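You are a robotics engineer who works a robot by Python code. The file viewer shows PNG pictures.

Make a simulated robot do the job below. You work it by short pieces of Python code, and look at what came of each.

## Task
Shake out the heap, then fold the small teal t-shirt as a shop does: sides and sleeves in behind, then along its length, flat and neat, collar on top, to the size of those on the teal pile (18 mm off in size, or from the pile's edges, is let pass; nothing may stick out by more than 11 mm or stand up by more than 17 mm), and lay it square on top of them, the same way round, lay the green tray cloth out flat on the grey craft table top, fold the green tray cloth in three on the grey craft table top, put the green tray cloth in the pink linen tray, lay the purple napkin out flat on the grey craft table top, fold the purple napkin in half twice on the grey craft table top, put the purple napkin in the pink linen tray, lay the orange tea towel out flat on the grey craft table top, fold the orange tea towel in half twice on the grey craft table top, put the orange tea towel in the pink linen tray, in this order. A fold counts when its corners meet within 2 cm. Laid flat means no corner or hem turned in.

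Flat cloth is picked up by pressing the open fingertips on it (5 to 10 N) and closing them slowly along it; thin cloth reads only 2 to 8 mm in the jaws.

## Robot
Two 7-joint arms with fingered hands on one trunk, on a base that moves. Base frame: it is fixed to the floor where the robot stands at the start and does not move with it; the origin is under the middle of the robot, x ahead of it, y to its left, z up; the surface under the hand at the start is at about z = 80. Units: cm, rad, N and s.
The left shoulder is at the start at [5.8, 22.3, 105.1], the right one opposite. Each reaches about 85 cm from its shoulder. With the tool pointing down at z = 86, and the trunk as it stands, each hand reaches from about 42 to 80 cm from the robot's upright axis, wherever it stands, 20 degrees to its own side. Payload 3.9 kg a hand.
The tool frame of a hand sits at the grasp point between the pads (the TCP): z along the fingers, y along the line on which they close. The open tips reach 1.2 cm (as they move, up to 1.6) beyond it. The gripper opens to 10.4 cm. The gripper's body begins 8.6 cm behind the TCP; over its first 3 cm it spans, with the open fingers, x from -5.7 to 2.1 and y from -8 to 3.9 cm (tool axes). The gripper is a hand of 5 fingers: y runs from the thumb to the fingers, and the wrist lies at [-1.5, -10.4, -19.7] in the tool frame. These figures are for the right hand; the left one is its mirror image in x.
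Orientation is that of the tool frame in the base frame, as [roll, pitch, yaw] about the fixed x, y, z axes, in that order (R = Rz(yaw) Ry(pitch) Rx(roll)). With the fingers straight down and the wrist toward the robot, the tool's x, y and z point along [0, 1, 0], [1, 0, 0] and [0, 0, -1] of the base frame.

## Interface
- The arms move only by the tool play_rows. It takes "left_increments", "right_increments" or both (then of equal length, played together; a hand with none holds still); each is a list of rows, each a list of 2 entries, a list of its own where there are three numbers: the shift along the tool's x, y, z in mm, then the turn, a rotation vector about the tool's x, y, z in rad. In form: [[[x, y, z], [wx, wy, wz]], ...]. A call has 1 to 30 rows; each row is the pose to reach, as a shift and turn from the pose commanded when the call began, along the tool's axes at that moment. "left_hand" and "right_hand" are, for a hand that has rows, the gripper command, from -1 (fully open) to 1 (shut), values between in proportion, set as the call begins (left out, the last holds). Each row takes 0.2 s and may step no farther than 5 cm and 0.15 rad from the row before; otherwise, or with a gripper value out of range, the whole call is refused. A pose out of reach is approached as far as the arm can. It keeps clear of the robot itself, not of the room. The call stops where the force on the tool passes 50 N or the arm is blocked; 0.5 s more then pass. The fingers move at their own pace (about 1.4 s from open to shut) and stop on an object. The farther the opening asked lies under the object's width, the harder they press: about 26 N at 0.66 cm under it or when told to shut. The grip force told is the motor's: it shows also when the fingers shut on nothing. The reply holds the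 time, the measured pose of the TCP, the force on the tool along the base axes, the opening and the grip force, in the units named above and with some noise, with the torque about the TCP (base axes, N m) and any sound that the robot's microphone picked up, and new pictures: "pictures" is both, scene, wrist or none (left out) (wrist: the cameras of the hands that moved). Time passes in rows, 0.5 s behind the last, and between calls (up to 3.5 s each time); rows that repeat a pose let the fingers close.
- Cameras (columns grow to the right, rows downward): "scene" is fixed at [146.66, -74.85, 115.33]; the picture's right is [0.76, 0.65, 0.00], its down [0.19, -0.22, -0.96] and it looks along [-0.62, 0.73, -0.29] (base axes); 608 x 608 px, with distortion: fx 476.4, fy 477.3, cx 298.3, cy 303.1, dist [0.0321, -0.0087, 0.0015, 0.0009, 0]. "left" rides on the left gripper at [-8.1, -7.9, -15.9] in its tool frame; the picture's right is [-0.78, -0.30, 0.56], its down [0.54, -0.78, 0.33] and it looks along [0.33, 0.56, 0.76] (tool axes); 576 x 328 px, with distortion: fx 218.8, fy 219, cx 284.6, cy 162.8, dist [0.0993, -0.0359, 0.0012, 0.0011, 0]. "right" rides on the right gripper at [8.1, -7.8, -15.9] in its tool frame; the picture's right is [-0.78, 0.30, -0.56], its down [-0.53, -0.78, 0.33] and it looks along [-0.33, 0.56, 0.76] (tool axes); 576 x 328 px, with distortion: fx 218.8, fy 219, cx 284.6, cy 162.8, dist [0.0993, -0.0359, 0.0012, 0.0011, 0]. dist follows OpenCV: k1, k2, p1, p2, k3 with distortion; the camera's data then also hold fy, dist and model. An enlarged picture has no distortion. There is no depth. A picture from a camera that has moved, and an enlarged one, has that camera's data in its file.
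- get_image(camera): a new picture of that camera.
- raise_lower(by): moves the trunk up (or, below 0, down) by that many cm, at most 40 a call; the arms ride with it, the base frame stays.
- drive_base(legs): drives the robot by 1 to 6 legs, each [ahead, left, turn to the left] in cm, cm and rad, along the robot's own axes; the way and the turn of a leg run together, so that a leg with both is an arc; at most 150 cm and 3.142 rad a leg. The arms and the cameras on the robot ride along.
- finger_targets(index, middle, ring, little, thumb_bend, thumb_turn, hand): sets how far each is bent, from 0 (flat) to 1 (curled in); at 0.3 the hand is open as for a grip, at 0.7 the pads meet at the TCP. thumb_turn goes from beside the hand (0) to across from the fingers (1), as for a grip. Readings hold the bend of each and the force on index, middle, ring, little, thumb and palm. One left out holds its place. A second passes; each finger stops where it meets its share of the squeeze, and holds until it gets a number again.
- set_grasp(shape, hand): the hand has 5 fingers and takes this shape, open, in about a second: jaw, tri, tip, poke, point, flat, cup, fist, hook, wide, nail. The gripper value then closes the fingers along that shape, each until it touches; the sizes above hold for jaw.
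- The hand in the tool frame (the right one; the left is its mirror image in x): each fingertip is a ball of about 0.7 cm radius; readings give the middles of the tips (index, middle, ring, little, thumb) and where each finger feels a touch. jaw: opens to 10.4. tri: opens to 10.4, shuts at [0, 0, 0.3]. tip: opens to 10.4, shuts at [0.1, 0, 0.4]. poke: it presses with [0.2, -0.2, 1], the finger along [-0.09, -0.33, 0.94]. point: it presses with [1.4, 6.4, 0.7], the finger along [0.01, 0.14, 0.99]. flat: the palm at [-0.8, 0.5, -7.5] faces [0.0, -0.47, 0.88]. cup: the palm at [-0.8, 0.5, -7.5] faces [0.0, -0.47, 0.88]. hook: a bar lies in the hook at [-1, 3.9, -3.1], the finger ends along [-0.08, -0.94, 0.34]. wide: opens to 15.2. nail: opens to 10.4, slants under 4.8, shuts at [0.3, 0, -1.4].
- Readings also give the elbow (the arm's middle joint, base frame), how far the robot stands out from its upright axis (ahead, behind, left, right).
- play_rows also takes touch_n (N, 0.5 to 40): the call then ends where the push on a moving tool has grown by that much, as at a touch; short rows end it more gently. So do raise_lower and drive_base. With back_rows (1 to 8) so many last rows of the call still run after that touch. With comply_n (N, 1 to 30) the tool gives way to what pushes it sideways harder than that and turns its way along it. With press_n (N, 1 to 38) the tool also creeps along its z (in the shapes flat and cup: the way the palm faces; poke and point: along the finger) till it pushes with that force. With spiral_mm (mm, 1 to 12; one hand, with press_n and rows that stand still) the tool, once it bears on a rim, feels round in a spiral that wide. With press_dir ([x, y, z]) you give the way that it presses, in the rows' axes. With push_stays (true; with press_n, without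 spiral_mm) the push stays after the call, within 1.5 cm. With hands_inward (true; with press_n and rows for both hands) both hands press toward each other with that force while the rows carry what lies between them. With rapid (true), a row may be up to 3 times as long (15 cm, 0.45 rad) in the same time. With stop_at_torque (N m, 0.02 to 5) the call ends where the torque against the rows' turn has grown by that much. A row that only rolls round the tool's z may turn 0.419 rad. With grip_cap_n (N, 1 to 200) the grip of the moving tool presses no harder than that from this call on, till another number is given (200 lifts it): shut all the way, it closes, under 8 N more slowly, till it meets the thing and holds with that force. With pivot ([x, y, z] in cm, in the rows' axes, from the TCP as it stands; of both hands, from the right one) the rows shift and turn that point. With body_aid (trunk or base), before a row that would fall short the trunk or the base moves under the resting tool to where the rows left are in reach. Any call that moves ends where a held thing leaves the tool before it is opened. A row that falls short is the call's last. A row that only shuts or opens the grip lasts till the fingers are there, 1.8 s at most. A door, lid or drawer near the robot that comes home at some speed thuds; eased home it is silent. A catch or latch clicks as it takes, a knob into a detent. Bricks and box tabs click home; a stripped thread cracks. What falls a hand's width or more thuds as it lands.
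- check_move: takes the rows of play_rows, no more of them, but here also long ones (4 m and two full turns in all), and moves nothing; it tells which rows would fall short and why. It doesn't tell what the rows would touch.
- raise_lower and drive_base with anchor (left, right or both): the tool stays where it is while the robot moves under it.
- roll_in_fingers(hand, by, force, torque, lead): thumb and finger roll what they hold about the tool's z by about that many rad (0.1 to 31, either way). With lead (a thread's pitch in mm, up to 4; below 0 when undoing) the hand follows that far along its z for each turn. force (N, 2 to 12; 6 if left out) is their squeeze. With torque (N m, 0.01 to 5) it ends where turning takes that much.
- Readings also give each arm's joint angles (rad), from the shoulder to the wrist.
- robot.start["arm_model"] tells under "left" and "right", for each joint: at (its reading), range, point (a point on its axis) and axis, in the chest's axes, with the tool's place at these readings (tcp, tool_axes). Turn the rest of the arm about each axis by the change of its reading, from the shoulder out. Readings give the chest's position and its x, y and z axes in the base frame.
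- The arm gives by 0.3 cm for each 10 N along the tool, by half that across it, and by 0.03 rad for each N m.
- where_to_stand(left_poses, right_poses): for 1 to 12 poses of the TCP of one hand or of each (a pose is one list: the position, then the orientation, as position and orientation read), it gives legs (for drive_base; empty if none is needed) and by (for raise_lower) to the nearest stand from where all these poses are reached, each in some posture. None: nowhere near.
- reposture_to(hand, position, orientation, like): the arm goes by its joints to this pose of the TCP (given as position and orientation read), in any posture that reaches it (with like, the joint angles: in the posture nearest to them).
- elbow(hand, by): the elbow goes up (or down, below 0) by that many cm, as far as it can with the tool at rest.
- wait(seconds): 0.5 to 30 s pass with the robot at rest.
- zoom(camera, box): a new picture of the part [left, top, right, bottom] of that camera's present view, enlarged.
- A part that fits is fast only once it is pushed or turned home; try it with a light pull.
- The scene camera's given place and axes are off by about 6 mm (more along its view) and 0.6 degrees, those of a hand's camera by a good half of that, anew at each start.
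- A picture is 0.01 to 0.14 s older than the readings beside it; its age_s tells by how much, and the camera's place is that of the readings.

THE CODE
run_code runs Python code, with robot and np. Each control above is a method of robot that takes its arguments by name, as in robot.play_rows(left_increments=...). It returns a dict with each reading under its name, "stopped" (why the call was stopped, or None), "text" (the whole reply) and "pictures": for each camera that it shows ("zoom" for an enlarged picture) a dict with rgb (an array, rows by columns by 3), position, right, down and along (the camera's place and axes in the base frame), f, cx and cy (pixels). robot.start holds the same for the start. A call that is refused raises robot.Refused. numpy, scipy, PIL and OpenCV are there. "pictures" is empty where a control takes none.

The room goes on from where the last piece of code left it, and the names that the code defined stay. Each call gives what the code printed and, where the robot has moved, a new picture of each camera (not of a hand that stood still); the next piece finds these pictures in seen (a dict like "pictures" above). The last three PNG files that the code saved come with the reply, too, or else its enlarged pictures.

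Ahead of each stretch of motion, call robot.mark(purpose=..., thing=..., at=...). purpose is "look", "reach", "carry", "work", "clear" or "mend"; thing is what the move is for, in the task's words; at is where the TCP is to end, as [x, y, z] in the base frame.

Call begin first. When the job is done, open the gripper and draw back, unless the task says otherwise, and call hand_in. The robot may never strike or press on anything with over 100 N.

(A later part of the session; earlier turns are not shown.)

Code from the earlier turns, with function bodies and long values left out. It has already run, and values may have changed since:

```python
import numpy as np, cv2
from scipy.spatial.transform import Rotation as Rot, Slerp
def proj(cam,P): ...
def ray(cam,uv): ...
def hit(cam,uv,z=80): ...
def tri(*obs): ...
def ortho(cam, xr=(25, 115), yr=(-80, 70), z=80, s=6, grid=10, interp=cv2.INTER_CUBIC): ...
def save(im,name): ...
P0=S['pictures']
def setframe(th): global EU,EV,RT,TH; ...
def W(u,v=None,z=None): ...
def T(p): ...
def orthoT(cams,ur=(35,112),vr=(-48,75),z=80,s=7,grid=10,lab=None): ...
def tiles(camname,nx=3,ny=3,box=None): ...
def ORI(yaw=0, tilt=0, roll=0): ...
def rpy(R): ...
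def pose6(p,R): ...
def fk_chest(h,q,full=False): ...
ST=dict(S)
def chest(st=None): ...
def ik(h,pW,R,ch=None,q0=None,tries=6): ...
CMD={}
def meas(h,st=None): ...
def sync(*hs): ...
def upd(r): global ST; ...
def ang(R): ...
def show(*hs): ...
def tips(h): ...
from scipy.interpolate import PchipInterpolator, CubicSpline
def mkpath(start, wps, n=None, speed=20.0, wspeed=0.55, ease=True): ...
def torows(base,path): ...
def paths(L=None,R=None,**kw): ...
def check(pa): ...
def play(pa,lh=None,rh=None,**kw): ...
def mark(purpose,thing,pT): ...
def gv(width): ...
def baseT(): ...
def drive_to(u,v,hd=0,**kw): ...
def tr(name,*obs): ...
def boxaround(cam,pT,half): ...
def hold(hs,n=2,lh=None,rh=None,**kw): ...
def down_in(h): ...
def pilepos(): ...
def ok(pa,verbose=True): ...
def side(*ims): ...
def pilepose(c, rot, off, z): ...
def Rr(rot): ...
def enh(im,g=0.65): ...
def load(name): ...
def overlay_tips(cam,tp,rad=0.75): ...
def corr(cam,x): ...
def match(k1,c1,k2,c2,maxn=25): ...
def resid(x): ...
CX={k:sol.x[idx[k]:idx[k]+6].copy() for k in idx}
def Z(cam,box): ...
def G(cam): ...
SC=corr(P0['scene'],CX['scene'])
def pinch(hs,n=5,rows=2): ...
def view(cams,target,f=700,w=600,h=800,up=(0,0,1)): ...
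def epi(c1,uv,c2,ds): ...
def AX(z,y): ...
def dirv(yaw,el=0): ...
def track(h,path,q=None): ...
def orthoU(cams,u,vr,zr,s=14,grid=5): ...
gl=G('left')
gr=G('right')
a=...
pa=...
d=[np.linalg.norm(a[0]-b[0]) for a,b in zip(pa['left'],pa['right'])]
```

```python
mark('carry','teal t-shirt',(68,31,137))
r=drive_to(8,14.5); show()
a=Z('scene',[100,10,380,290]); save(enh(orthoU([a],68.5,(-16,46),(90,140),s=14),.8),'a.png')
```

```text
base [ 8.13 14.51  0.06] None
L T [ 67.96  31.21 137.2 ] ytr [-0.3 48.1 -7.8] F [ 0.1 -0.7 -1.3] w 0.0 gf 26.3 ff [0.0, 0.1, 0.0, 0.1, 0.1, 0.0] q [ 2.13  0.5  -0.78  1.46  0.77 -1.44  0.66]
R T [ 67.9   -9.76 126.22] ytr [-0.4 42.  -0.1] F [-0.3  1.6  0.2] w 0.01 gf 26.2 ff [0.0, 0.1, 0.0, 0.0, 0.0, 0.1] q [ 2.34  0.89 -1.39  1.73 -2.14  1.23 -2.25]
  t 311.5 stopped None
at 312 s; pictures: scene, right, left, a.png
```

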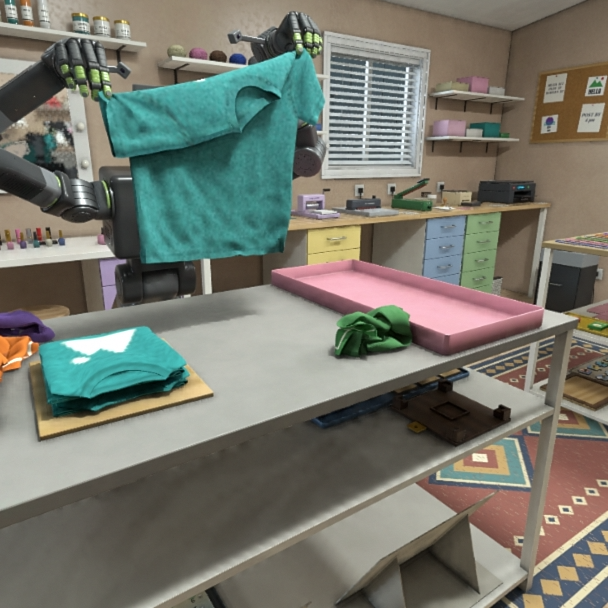

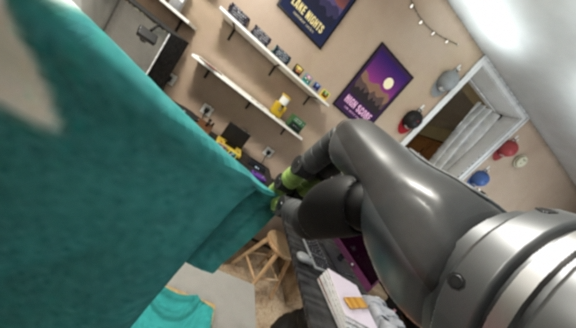

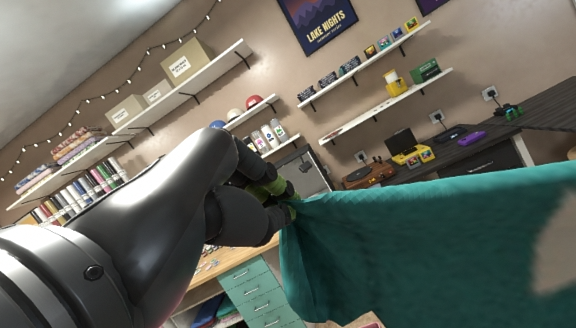

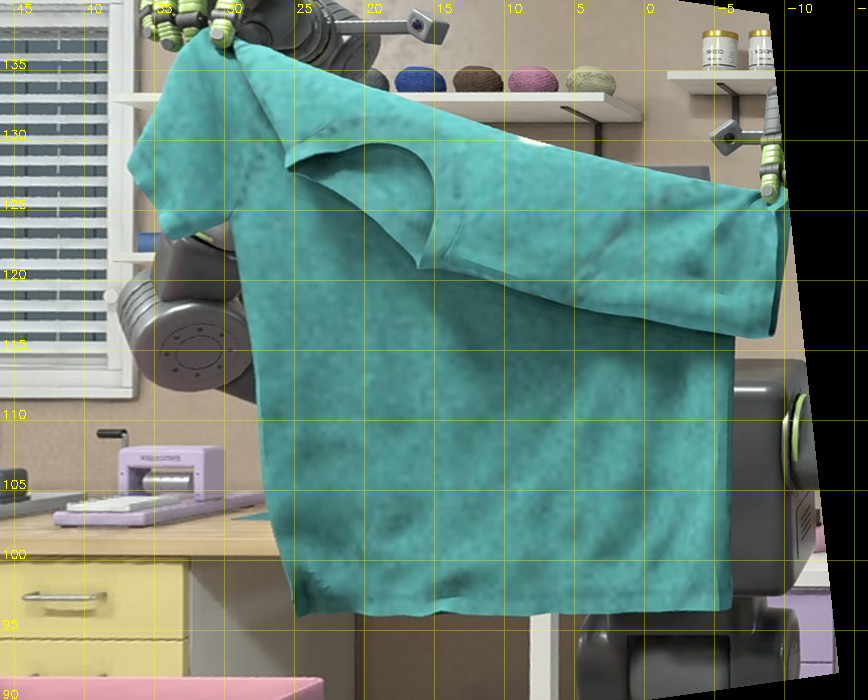

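```python
L0=corr(P0['left'],CX['left'])
zt=Z('scene',[260,250,380,300]); zt2=Z('scene',[420,295,560,365])
tr('tray near-right rim',(L0,(355,277)),(SC,(272,270)))
tr('tray far-right rim',(L0,(309,36)),(SC,(447,336)))
print(T(hit(SC,(447,355),80)),T(hit(SC,(272,283),80)))
al=np.radians(2); dA=np.array([np.cos(al),np.sin(al),0]); lA=np.array([-np.sin(al),np.cos(al),0])
Cn=np.array([38.7,12.7,0]); Ls={'left':40.9,'right':29.9}; off={'left':19.7,'right':-21.3}
def laypose(h,s,drag=3.5):
    c=np.interp(s,[-10,0,5,26,40.9],[0,0,2.8,3.5,drag]); c=c if h=='left' else np.interp(s,[-10,0,5,26,30],[0,0,2.8,3.5,drag])
    p=Cn+dA*(46.9+drag-np.clip(s,0,Ls[h])-c)+lA*off[h]; hh=max(Ls[h]-s,0)
    p[2]=80.2+np.hypot(hh,2.0)
    tilt=np.interp(hh,[0,10,30,45],[8 if h=='left' else 12,22,48,56])
    return p,(ORI(np.interp(hh,[0,25],[-15,0]),tilt,np.interp(hh,[0,25],[0,-8])) if h=='left' else ORI(0,tilt))
ss=[-8,-1,2,5,12,20,26,30,35,41]
def sync_path(wl,wr,speed=14):
    # both hands pass their k-th waypoints at the same time
    P={h:np.array([T(CMD[h][0])]+[w[0] for w in ws]) for h,ws in (('left',wl),('right',wr))}
    RR={h:Rot.from_matrix(np.array([CMD[h][1]]+[w[1] for w in ws])) for h,ws in (('left',wl),('right',wr))}
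    d=[max([np.linalg.norm(P[h][i+1]-P[h][i])/speed for h in P]+[(RR[h][i+1]*RR[h][i].inv()).magnitude()/0.55 for h in P]+[1e-3]) for i in range(len(wl))]
    ts=np.r_[0,np.cumsum(d)]; n=max(1,int(np.ceil(ts[-1]/0.2*1.1)))
    while True:
        s=np.arange(1,n+1)/n
        if n>=4: s=0.7*s+0.3*(0.5-0.5*np.cos(np.pi*s))
        tt=np.clip(s*ts[-1],0,ts[-1]); out={}; good=True
        for h in P:
            f=PchipInterpolator(ts,P[h]); sl=Slerp(ts,RR[h]); out[h]=[(W(f(t)),sl(t).as_matrix()) for t in tt]; pv=CMD[h]
            for o in out[h]:
                if np.linalg.norm(o[0]-pv[0])>4.9 or Rot.from_matrix(o[1]@pv[1].T).magnitude()>0.147: good=False
                pv=o
        if good: return out
        n+=1
wl=[laypose('left',s) for s in ss]; wr=[laypose('right',s) for s in ss]
for s,a,b in zip(ss,wl,wr): print(s,a[0],b[0],round(np.linalg.norm(a[0]-b[0]),1))
pa=sync_path(wl,wr); print(len(pa['left'])); ok(pa)
print([x[2] for x in track('left',pa['left'][::4]+pa['left'][-1:])][-3:],[x[2] for x in track('right',pa['right'][::4])][-3:])
```

```text
tray near-right rim [40.77 38.19 84.36] [0.64 0.64]
tray far-right rim [105.87  38.99  83.93] [0.44 0.44]
[105.53  40.38  80.  ] [39.04 39.83 80.  ]
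-8 [ 88.38  34.15 129.14] [ 89.81  -6.83 118.15] 42.4
-1 [ 88.38  34.15 122.15] [ 89.81  -6.83 111.16] 42.4
2 [ 85.26  34.04 119.15] [ 86.69  -6.94 108.17] 42.4
5 [ 80.59  33.87 116.16] [ 82.02  -7.1  105.18] 42.4
12 [ 73.36  33.62 109.17] [74.79 -7.35 98.21] 42.4
20 [ 65.1   33.33 101.2 ] [66.53 -7.64 90.3 ] 42.4
26 [58.9  33.12 95.23] [60.33 -7.86 84.58] 42.4
30 [54.9  32.98 91.28] [56.43 -7.99 82.2 ] 42.0
35 [49.91 32.8  86.43] [56.43 -7.99 82.2 ] 41.5
41 [44.01 32.6  82.2 ] [56.43 -7.99 82.2 ] 42.4
36
left hand would fall short: row 26, 27, 28, 29, 30 (row 26: joint 4 at its end (1 is at the shoulder); short by 2.4 cm and 0.035 rad; the last pose is in reach with the trunk moved by 10.0 cm; with body_aid the robot looks for a place from which the rows are i
[array([28.11, 65.09, 95.98]), array([ 27.05,  66.84, 105.34]), array([ 28.38,  65.32, 111.93])] [array([ 32.09, -35.19, 104.15]), array([ 29.36, -36.77, 102.77]), array([ 29.38, -36.76, 102.8 ])]
at 315 s; pictures: scene, 371_zoom.png, 372_zoom.png
```

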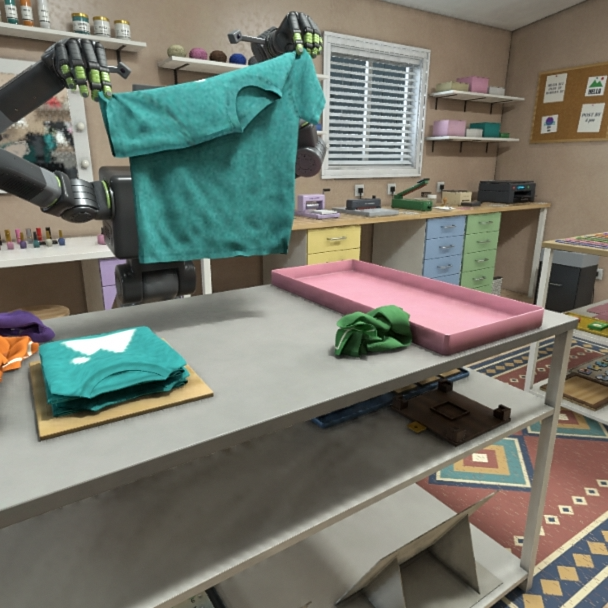

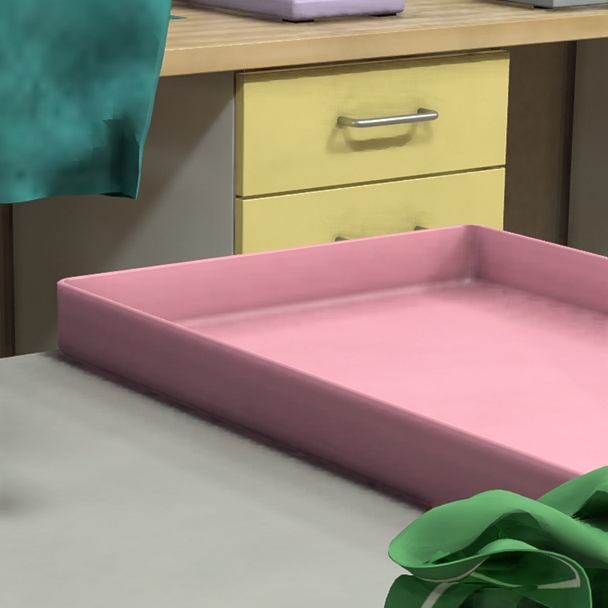

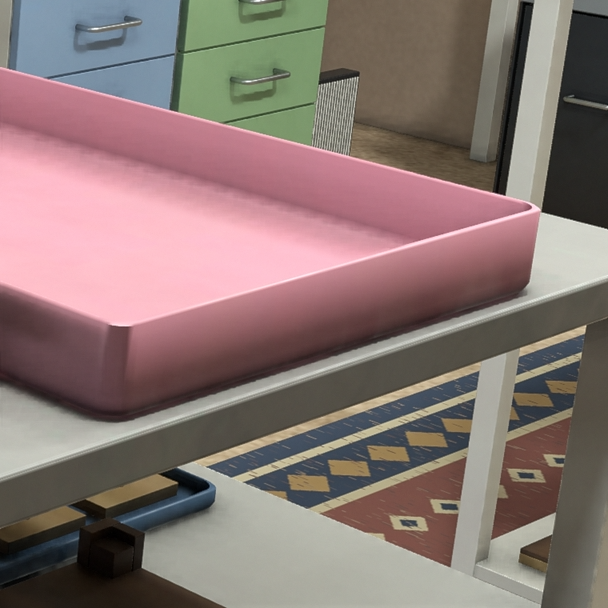

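```python
Cn=np.array([38.7,12.1,0])
wl=[laypose('left',s) for s in ss]; wr=[laypose('right',s) for s in ss]
wl[-3]=(wl[-3][0],ORI(-12,16,-3)); wl[-2]=(wl[-2][0],ORI(-18,2,0)); wl[-1]=(wl[-1][0]+[0,0,0.3],ORI(-22,-12,0))
pa=sync_path(wl,wr)
if ok(pa):
    mark('carry','teal t-shirt',wl[-1][0]); r=play(pa); show()
    sc=[G('scene')]+tiles('scene',2,1,[60,280,400,390])
    save(orthoT(sc,ur=(34,98),vr=(-16,44),z=80.6,s=13,grid=5),'a.png')
```

```text
OK
L T [44.15 32.04 82.39] ytr [-22.3 -12.1  -0.2] F [ 0.5 -0.9  0.2] w 0.0 gf 25.9 ff [0.1, 0.1, 0.1, 0.0, 0.0, 0.0] q [ 1.14  0.99 -0.94  2.46  1.1  -1.61  0.9 ]
R T [56.61 -8.73 82.06] ytr [-0.2 12.   0.1] F [-0.5  1.3 -0.1] w 0.01 gf 26.4 ff [0.0, 0.0, 0.1, 0.1, 0.0, 0.1] q [ 1.6   1.16 -1.62  2.32 -2.58  1.21 -1.77]
  t 324.2 stopped None
at 324 s; pictures: scene, right, left, a.png
```

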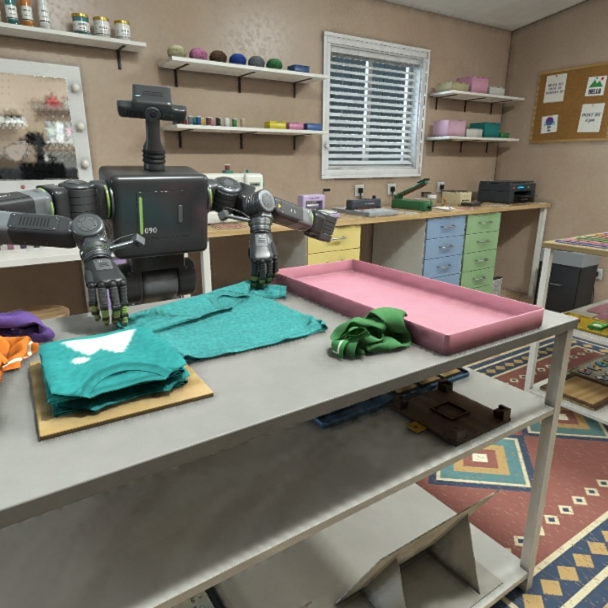

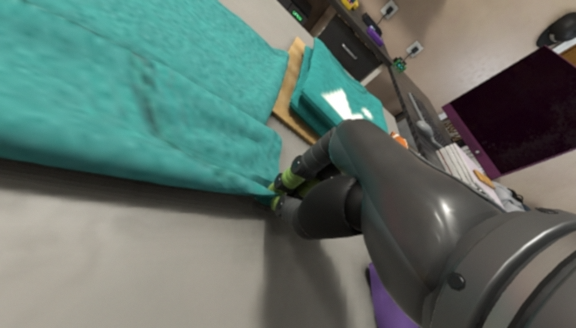

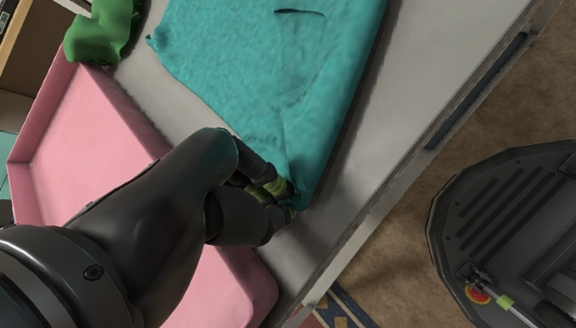

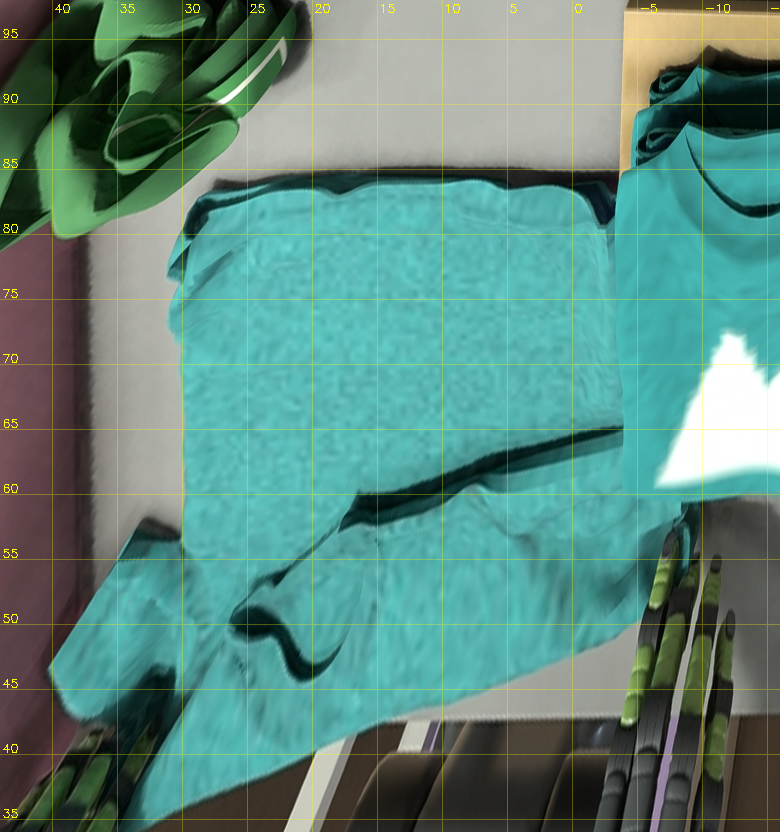

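```python
def cams(name,box=None,nx=2,ny=2):
    return [G(name)]+tiles(name,nx,ny,box)
cr=cams('right',[0,0,340,230]); cl=cams('left',[130,0,420,240])
save(side(orthoT(cl,ur=(36,92),vr=(5,42),z=80.8,s=14,grid=5),orthoT(cr,ur=(36,92),vr=(-16,24),z=80.8,s=14,grid=5)),'a.png')
a=Z('right',[220,90,340,230]); save(a['rgb'],'b.png')
```

```text
at 324 s; pictures: a.png, b.png
```

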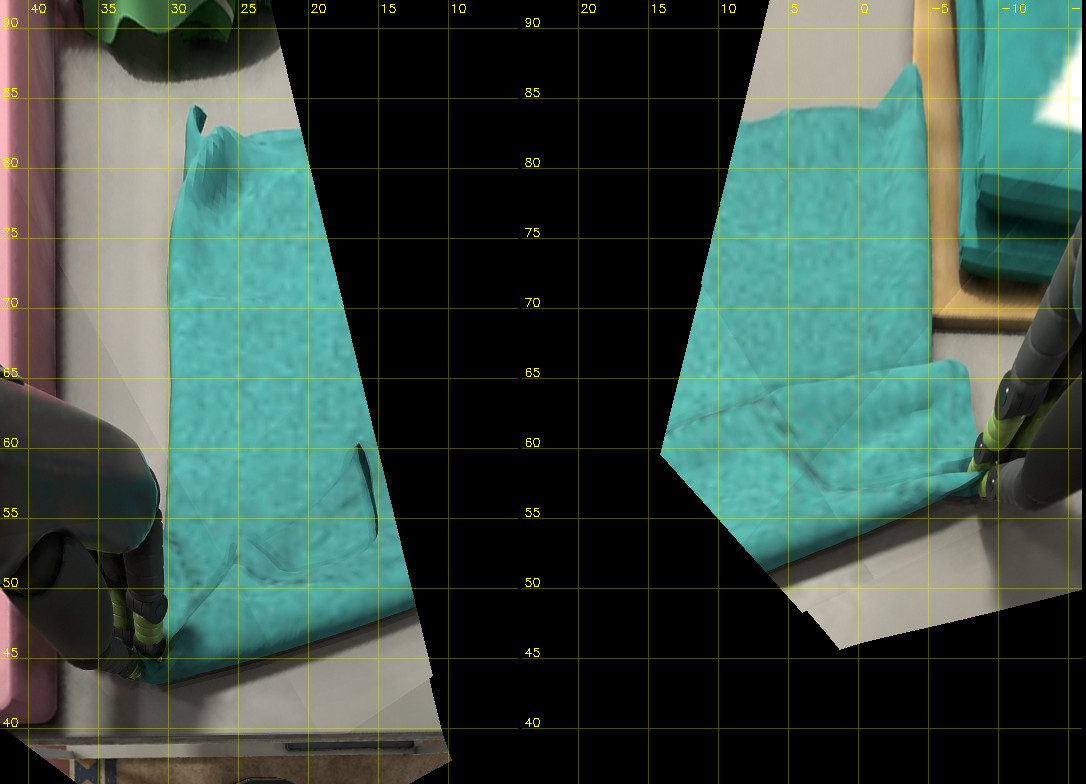

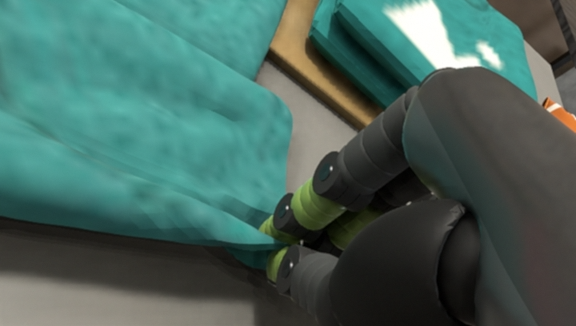

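```python
mark('reach','teal t-shirt',(65,-7.3,81.4))
r=hold(['right'],1,rh=gv(4))
pa=paths(R=[((57.5,-10,85.5),ORI(0,8)),((63,-9,86.5),ORI(-10,0))],speed=12)
r=play(pa); show('right')
cr=cams('right',[150,110,340,328],1,2)
save(orthoT(cr,ur=(50,74),vr=(-16,8),z=80.8,s=30,grid=2),'a.png')
```

```text
R T [63.05 -9.06 86.39] ytr [-10.   -0.2  -0.1] F [ 0.2 -0.2  0.2] w 3.83 gf 0.0 ff [0.0, 0.0, 0.0, 0.0, 0.0, 0.1] q [ 1.78  0.95 -1.56  1.96 -2.14  1.36 -1.9 ]
  t 327.0 stopped None
at 327 s; pictures: scene, right, a.png
```

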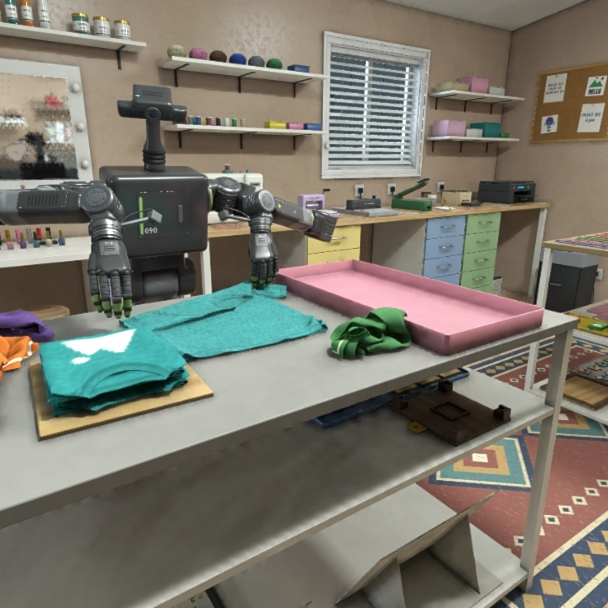

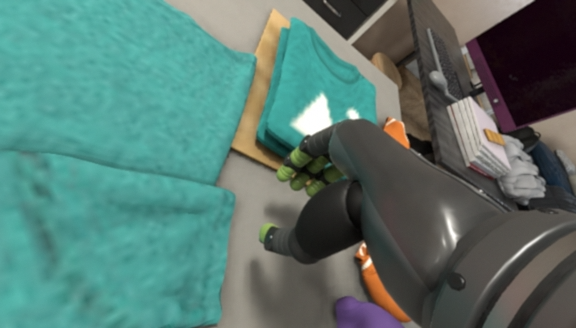

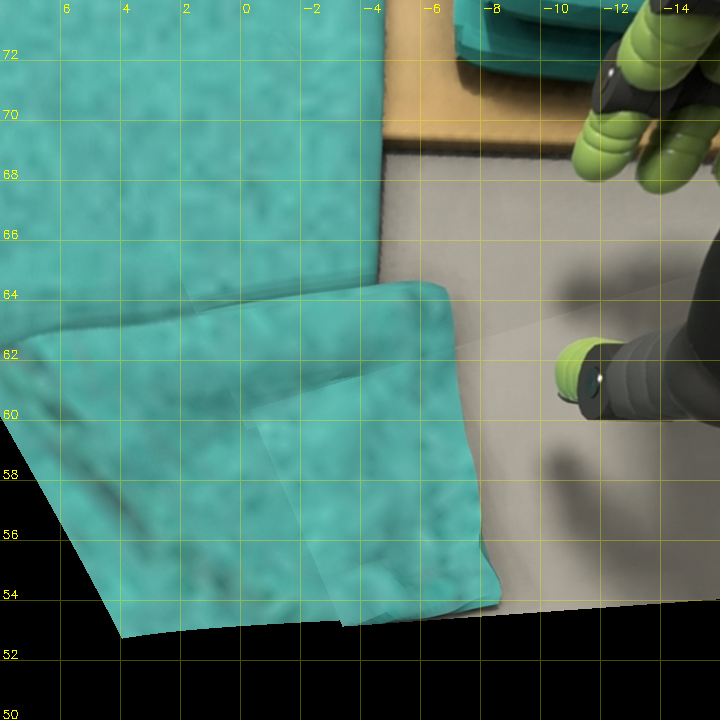

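```python
r=play(paths(R=[((63.3,-6.9,83),ORI(-12,0)),((63.3,-6.75,81.55),ORI(-12,0))],speed=8))
def pinch(hs,n=5,rows=2):
    for i in range(4):
        r=hold(hs,rows,press_n=n)
        if all(ST[h+'_wrist_force'][2]>n*0.45 for h in hs): break
    show(*hs)
    r=hold(hs,1,lh=1 if 'left' in hs else None,rh=1 if 'right' in hs else None,press_n=n)
    for i in range(3):
        if all(ST[h+'_gripper_force']>10 for h in hs): break
        r=hold(hs,1)
    show(*hs); return r
r=pinch(['right'])
mark('work','teal t-shirt',(47,-13.5,82))
r=play(paths(R=[((62.5,-7.2,86),ORI(-8,0))],speed=10)); show('right')
a=Z('right',[160,120,340,300]); b=Z('scene',[80,290,180,345]); save(a['rgb'],'a.png'); save(b['rgb'],'b.png')
```

```text
R T [63.36 -6.52 81.33] ytr [-11.9  -0.4   0.1] F [-0.5 -0.5  4.1] w 4.04 gf 0.1 ff [0.0, 0.6, 0.1, 0.0, 0.0, 0.0] q [ 1.68  0.87 -1.61  1.93 -2.26  1.34 -1.77]
  t 329.4 stopped None
R T [63.5  -6.65 81.24] ytr [-11.9  -0.3   0. ] F [-1.5  0.6  3. ] w 0.0 gf 25.8 ff [0.1, 0.1, 0.0, 0.0, 0.1, 0.0] q [ 1.68  0.87 -1.61  1.93 -2.27  1.34 -1.77]
  t 331.9 stopped None
R T [62.52 -7.25 85.86] ytr [-8.  -0.  -0.2] F [ 0.5 -0.   0.6] w 0.0 gf 26.2 ff [0.1, 0.0, 0.0, 0.0, 0.0, 0.1] q [ 1.76  0.92 -1.56  1.98 -2.17  1.37 -1.88]
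  t 332.9 stopped None
at 333 s; pictures: scene, right, a.png, b.png
```

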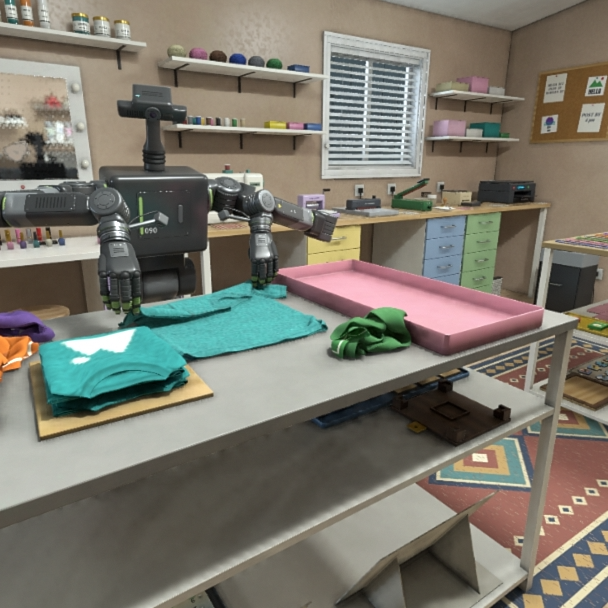

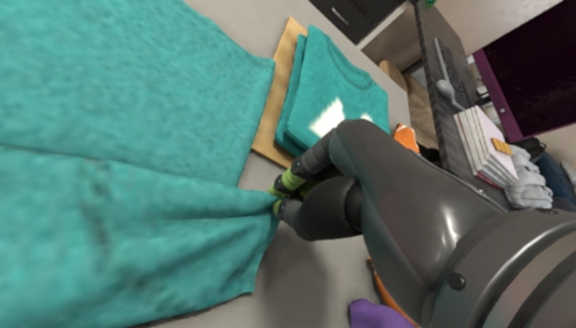

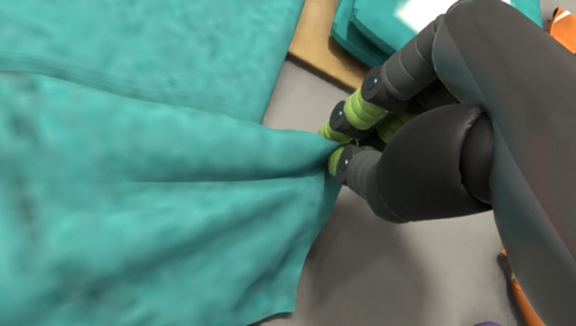

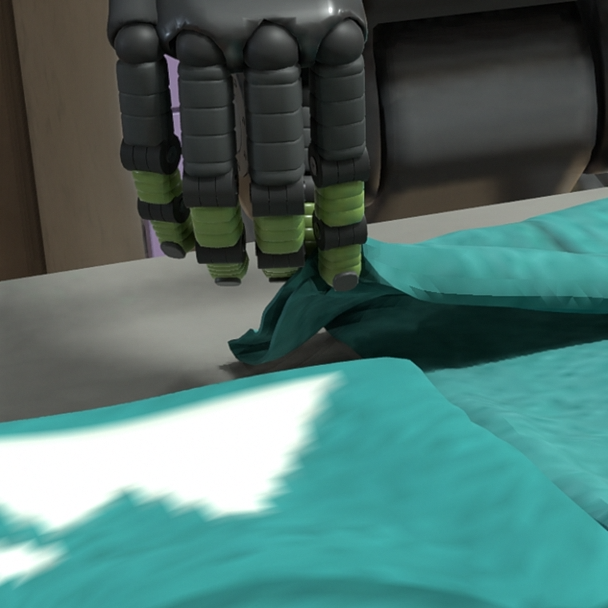

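```python
wr=[((58,-6,90),ORI(-3,0)),((52,-6.5,91),ORI(5,-3)),((46.5,-8.5,87),ORI(12,-8)),((44.3,-10.8,82.6),ORI(15,-10))]
wl=[((45,31.5,85),ORI(-22,-12)),((45,31,88),ORI(-22,-13)),((43.8,31.3,86),ORI(-22,-15)),((43.3,31.8,82.8),ORI(-22,-16))]
pa=sync_path(wl,wr,speed=16)
if ok(pa):
    r=play(pa); show()
    cr=cams('right',[0,0,340,328],2,2); cl=cams('left',[130,0,460,260])
    save(side(orthoT(cl,ur=(32,92),vr=(0,42),z=80.8,s=13,grid=5),orthoT(cr,ur=(32,92),vr=(-18,24),z=80.8,s=13,grid=5)),'a.png')
    b=Z('scene',[80,265,300,365]); save(b['rgb'],'b.png')
```

```text
OK
L T [43.34 31.87 82.77] ytr [-22.2 -15.9  -0.1] F [0.3 0.1 0.4] w 0.0 gf 25.7 ff [0.0, 0.0, 0.0, 0.1, 0.0, 0.1] q [ 1.2   0.96 -0.96  2.44  1.18 -1.68  0.92]
R T [ 44.33 -11.02  82.27] ytr [15.  -9.8  0.3] F [0.1 0.1 0.5] w 0.0 gf 25.8 ff [0.1, 0.0, 0.0, 0.0, 0.0, 0.0] q [ 1.66  1.4  -1.53  2.46 -1.96  1.23 -2.28]
  t 335.6 stopped None
at 336 s; pictures: scene, right, left, a.png, b.png
```

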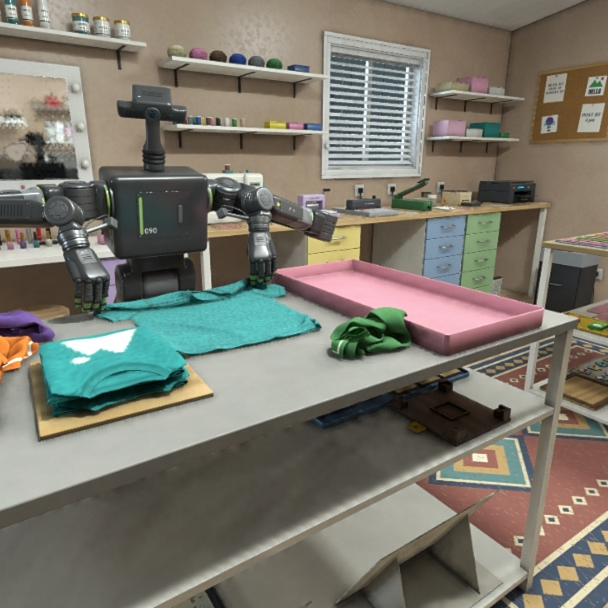

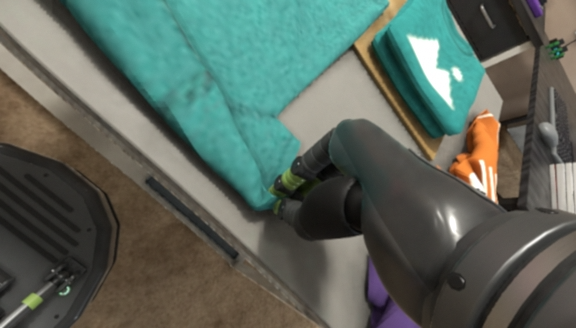

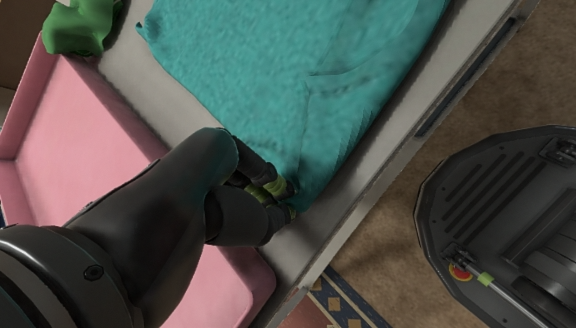

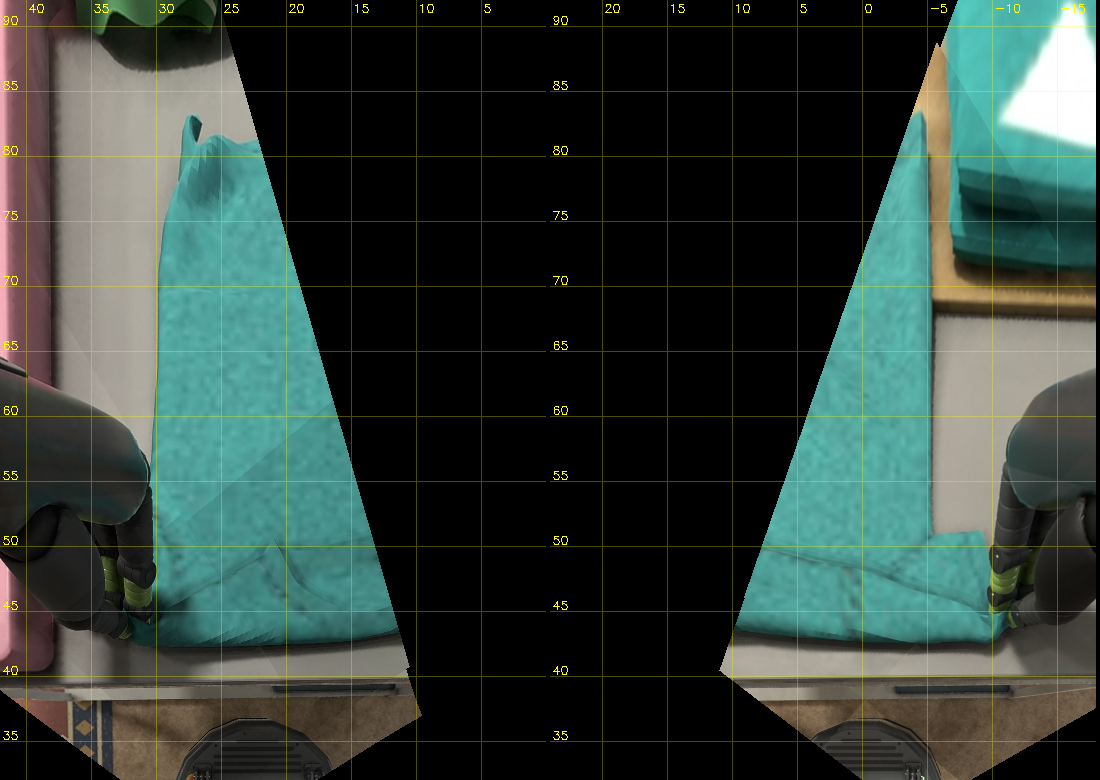

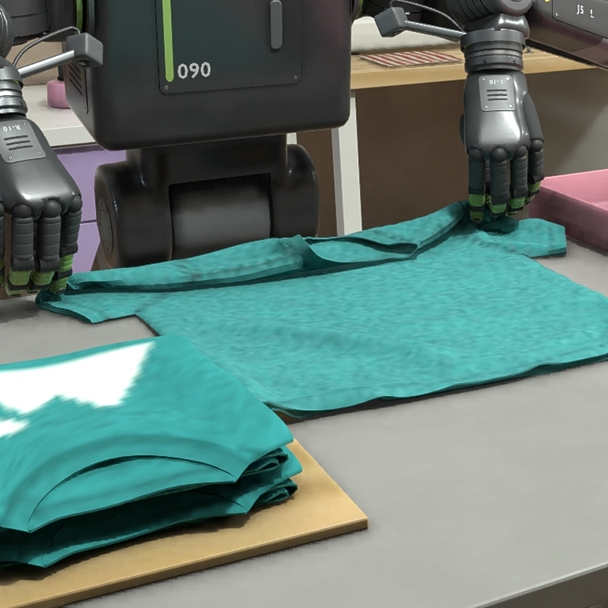

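```python
mark('reach','teal t-shirt',(49,15,82))
r=hold(['left'],1,lh=gv(4.5))
pa=paths(L=[((44,31.5,88),ORI(-20,-12)),((48,24,91),ORI(-12,-6))],speed=14)
if ok(pa): r=play(pa); show('left')
cl=cams('left',[130,0,520,328])
save(orthoT(cl,ur=(36,66),vr=(0,42),z=81.3,s=22,grid=2),'a.png')
b=Z('scene',[140,270,300,325]); save(b['rgb'],'b.png')
```

```text
OK
L T [48.21 23.88 90.98] ytr [-12.   -6.1  -0. ] F [-0.3  0.1 -0.1] w 4.48 gf 0.0 ff [0.0, 0.0, 0.0, 0.1, 0.0, 0.0] q [ 1.62  0.68 -1.15  2.33  1.19 -1.77  1.3 ]
  t 339.5 stopped None
at 340 s; pictures: scene, left, a.png, b.png
```

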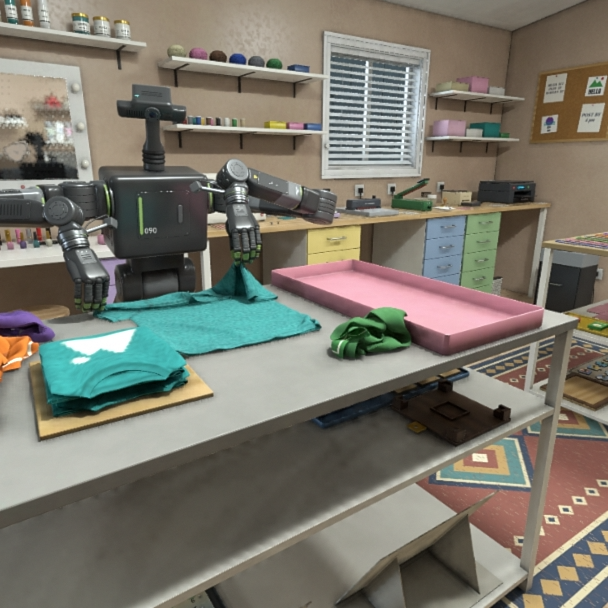

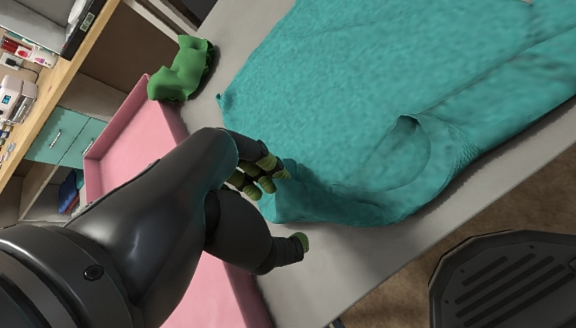

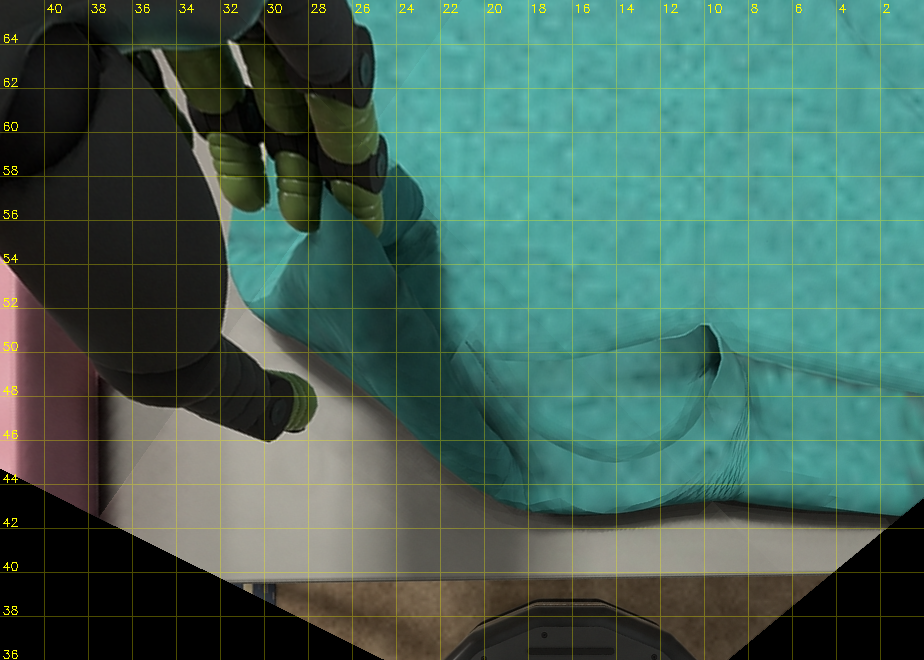

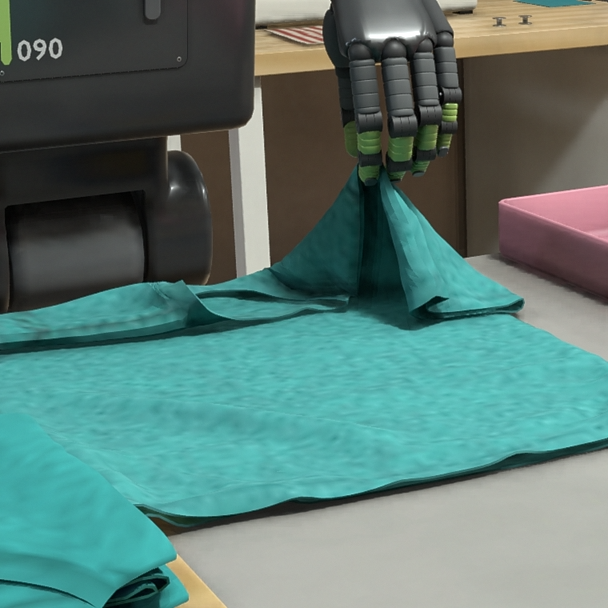

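```python
print(tips('left'))
mark('mend','teal t-shirt',(41.5,33.5,83.5))
pa=paths(L=[((44,30.5,88),ORI(-25,-14)),((41.3,33.5,84),ORI(-35,-20))],speed=12)
if ok(pa):
    r=play(pa); print(tips('left'))
    r=upd(robot.finger_targets(index=0.3,middle=0.62,hand='left')); sync('left'); print(tips('left'),ST['left_bend'])
    a=Z('left',[170,90,380,290]); b=Z('scene',[215,245,305,315]); save(a['rgb'],'a.png'); save(b['rgb'],'b.png')
```

```text
[[51.03 22.66 90.27]
 [51.33 24.33 90.3 ]
 [51.72 26.08 90.63]
 [52.34 27.39 91.82]
 [45.29 24.53 90.94]]
OK
[[43.24 31.42 82.52]
 [44.19 32.84 82.57]
 [45.29 34.24 82.89]
 [46.61 35.04 83.96]
 [38.98 35.21 84.62]]
[[45.   30.24 81.78]
 [43.24 33.5  82.94]
 [45.3  34.22 82.88]
 [46.61 35.03 83.95]
 [38.99 35.16 84.62]] [0.34, 0.62, 0.53, 0.53, 0.53, 1.0]
at 343 s; pictures: scene, left, a.png, b.png
```

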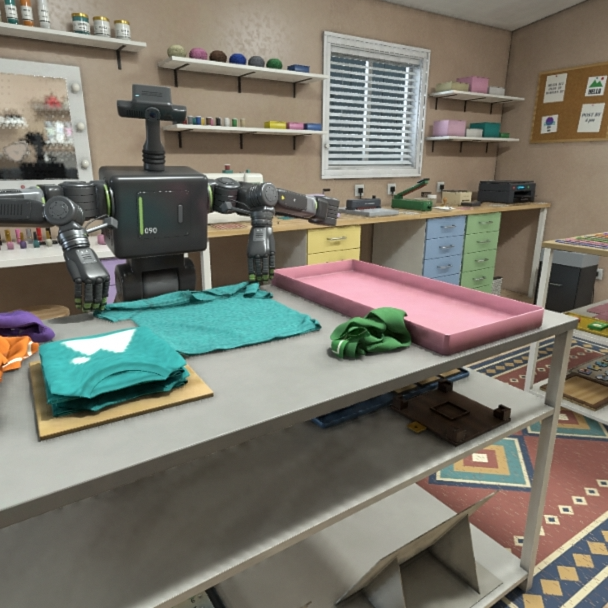

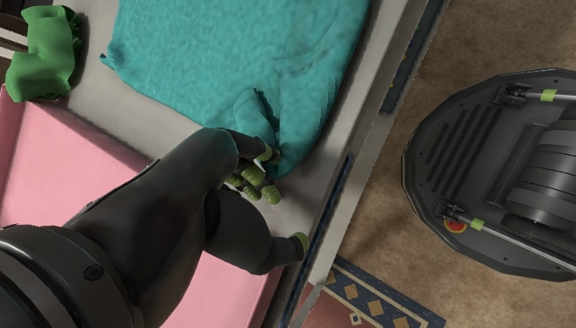

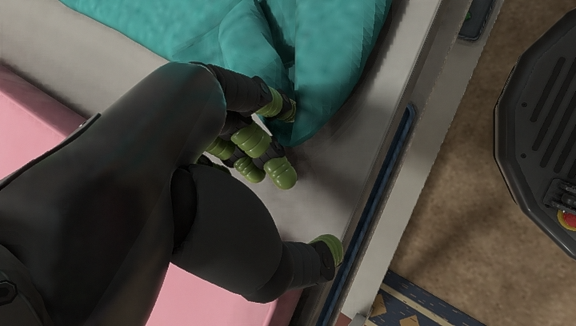

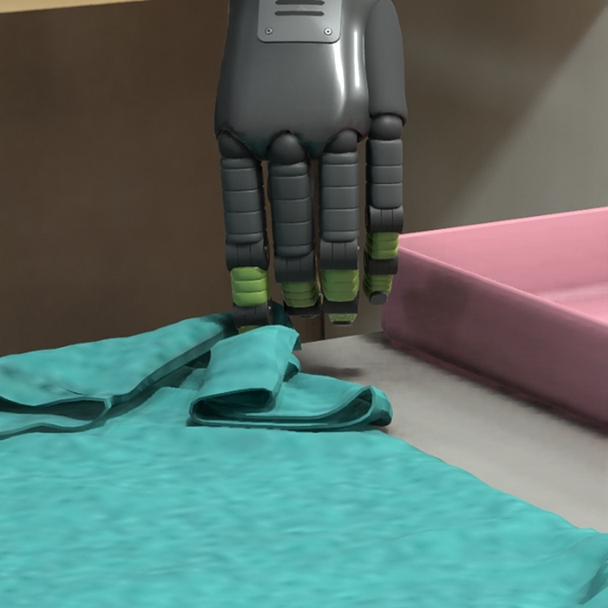

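```python
mark('clear','teal t-shirt',(44,31,94))
pa=paths(L=[((42,33,88),ORI(-33,-18)),((45,31,94),ORI(-20,-12))],speed=12)
if ok(pa): r=play(pa); show('left')
cl=cams('left',[130,0,520,328])
save(orthoT(cl,ur=(36,66),vr=(0,42),z=81.3,s=22,grid=2),'a.png')
b=Z('scene',[160,270,290,320]); save(b['rgb'],'b.png')
```

```text
OK
L T [45.26 31.01 94.17] ytr [-20.4 -12.   -0.2] F [-0.   0.7  0.2] w 7.36 gf 0.0 ff [0.0, 0.0, 0.0, 0.0, 0.0, 0.1] q [ 1.67  0.94 -1.02  2.34  1.5  -1.72  1.  ]
  t 344.7 stopped None
at 345 s; pictures: scene, left, a.png, b.png
```

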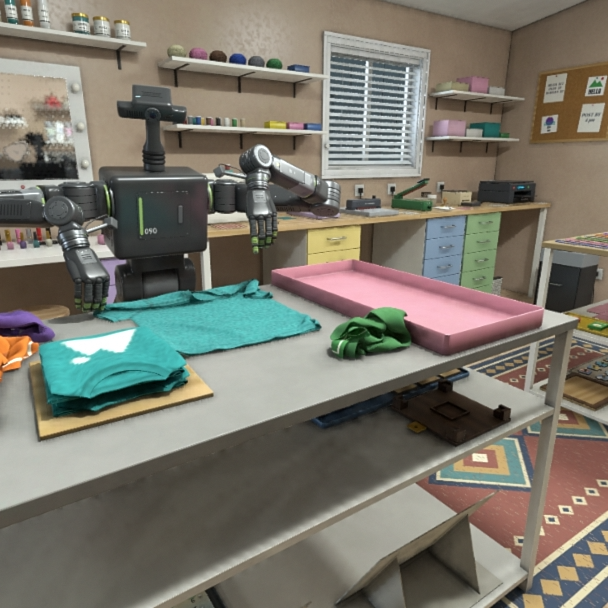

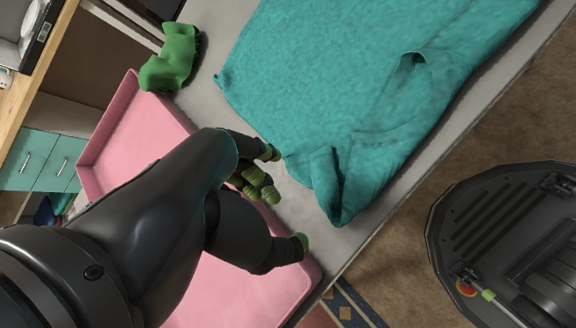

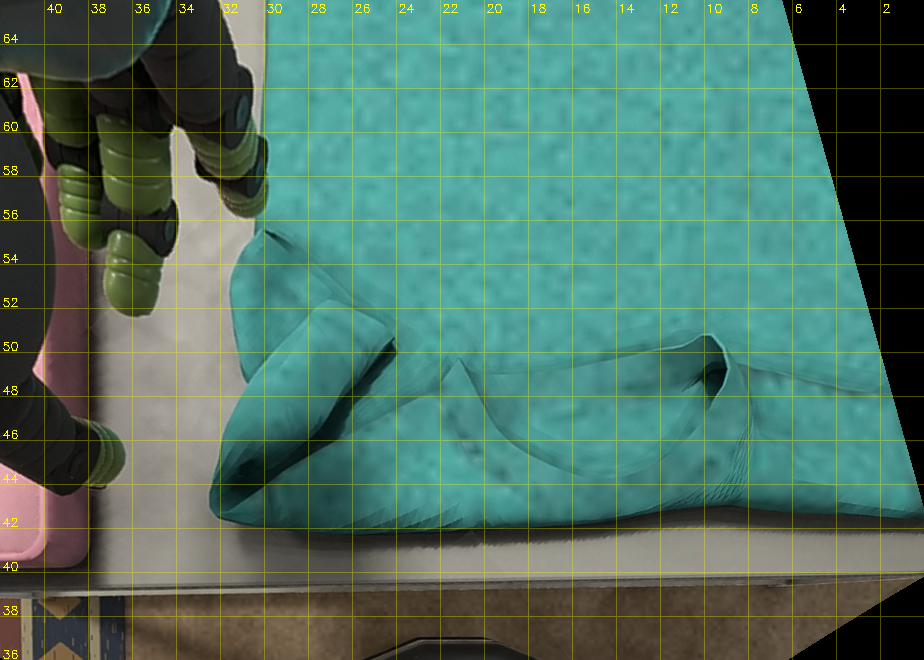

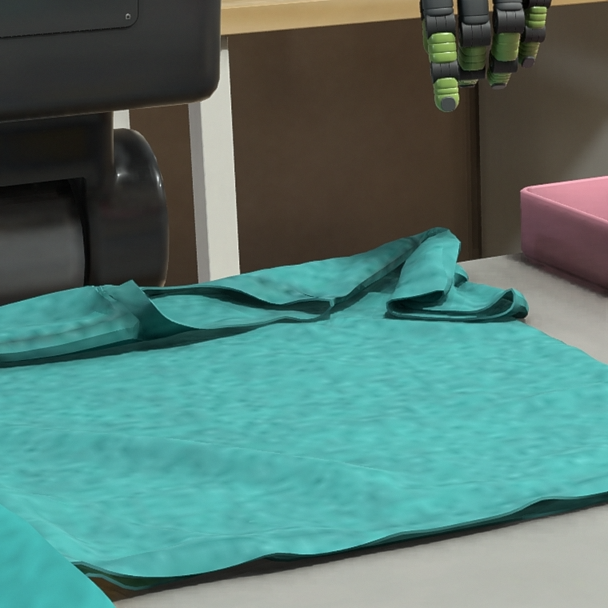

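```python
def zfrom(cam,uv,u):
    o,d=ray(cam,uv); o=T(o); d=T(d); return o+d*(u-o[0])/d[0]
for n,uv,u in (('R neck top',(133,282),50.3),('R neck edge',(140,315),50.5),('R neck low',(141,337),50.5),('back neck',(200,328),50),('back neck mid',(250,323),49.3),('L neck',(331,300),49.6),('L neck low',(330,317),49.3),('R shoulder',(50,352),49.3),('sleeve top',(440,292),51),('sleeve corner',(388,303),50.3),('sleeve fold',(520,292),55),('front neck',(215,286),44.8)):
    print(n,zfrom(b,uv,u))
b2=Z('scene',[178,282,228,310]); b3=Z('scene',[220,274,280,306]); l2=Z('left',[350,35,470,150])
save(enh(b2['rgb'],.8),'a.png'); save(enh(b3['rgb'],.8),'b.png'); save(enh(l2['rgb'],.8),'c.png')
```

```text
R neck top [50.3   9.56 84.54]
R neck edge [50.5   9.76 82.73]
R neck low [50.5   9.74 81.51]
back neck [50.   13.28 81.35]
back neck mid [49.3  16.48 80.97]
L neck [49.6  21.29 81.67]
L neck low [49.3  21.33 80.59]
R shoulder [49.3   5.14 81.1 ]
sleeve top [51.   27.49 81.57]
sleeve corner [50.3  24.51 81.19]
sleeve fold [55.   30.5  82.07]
front neck [44.8  16.32 82.09]
at 345 s; pictures: a.png, b.png, c.png
```

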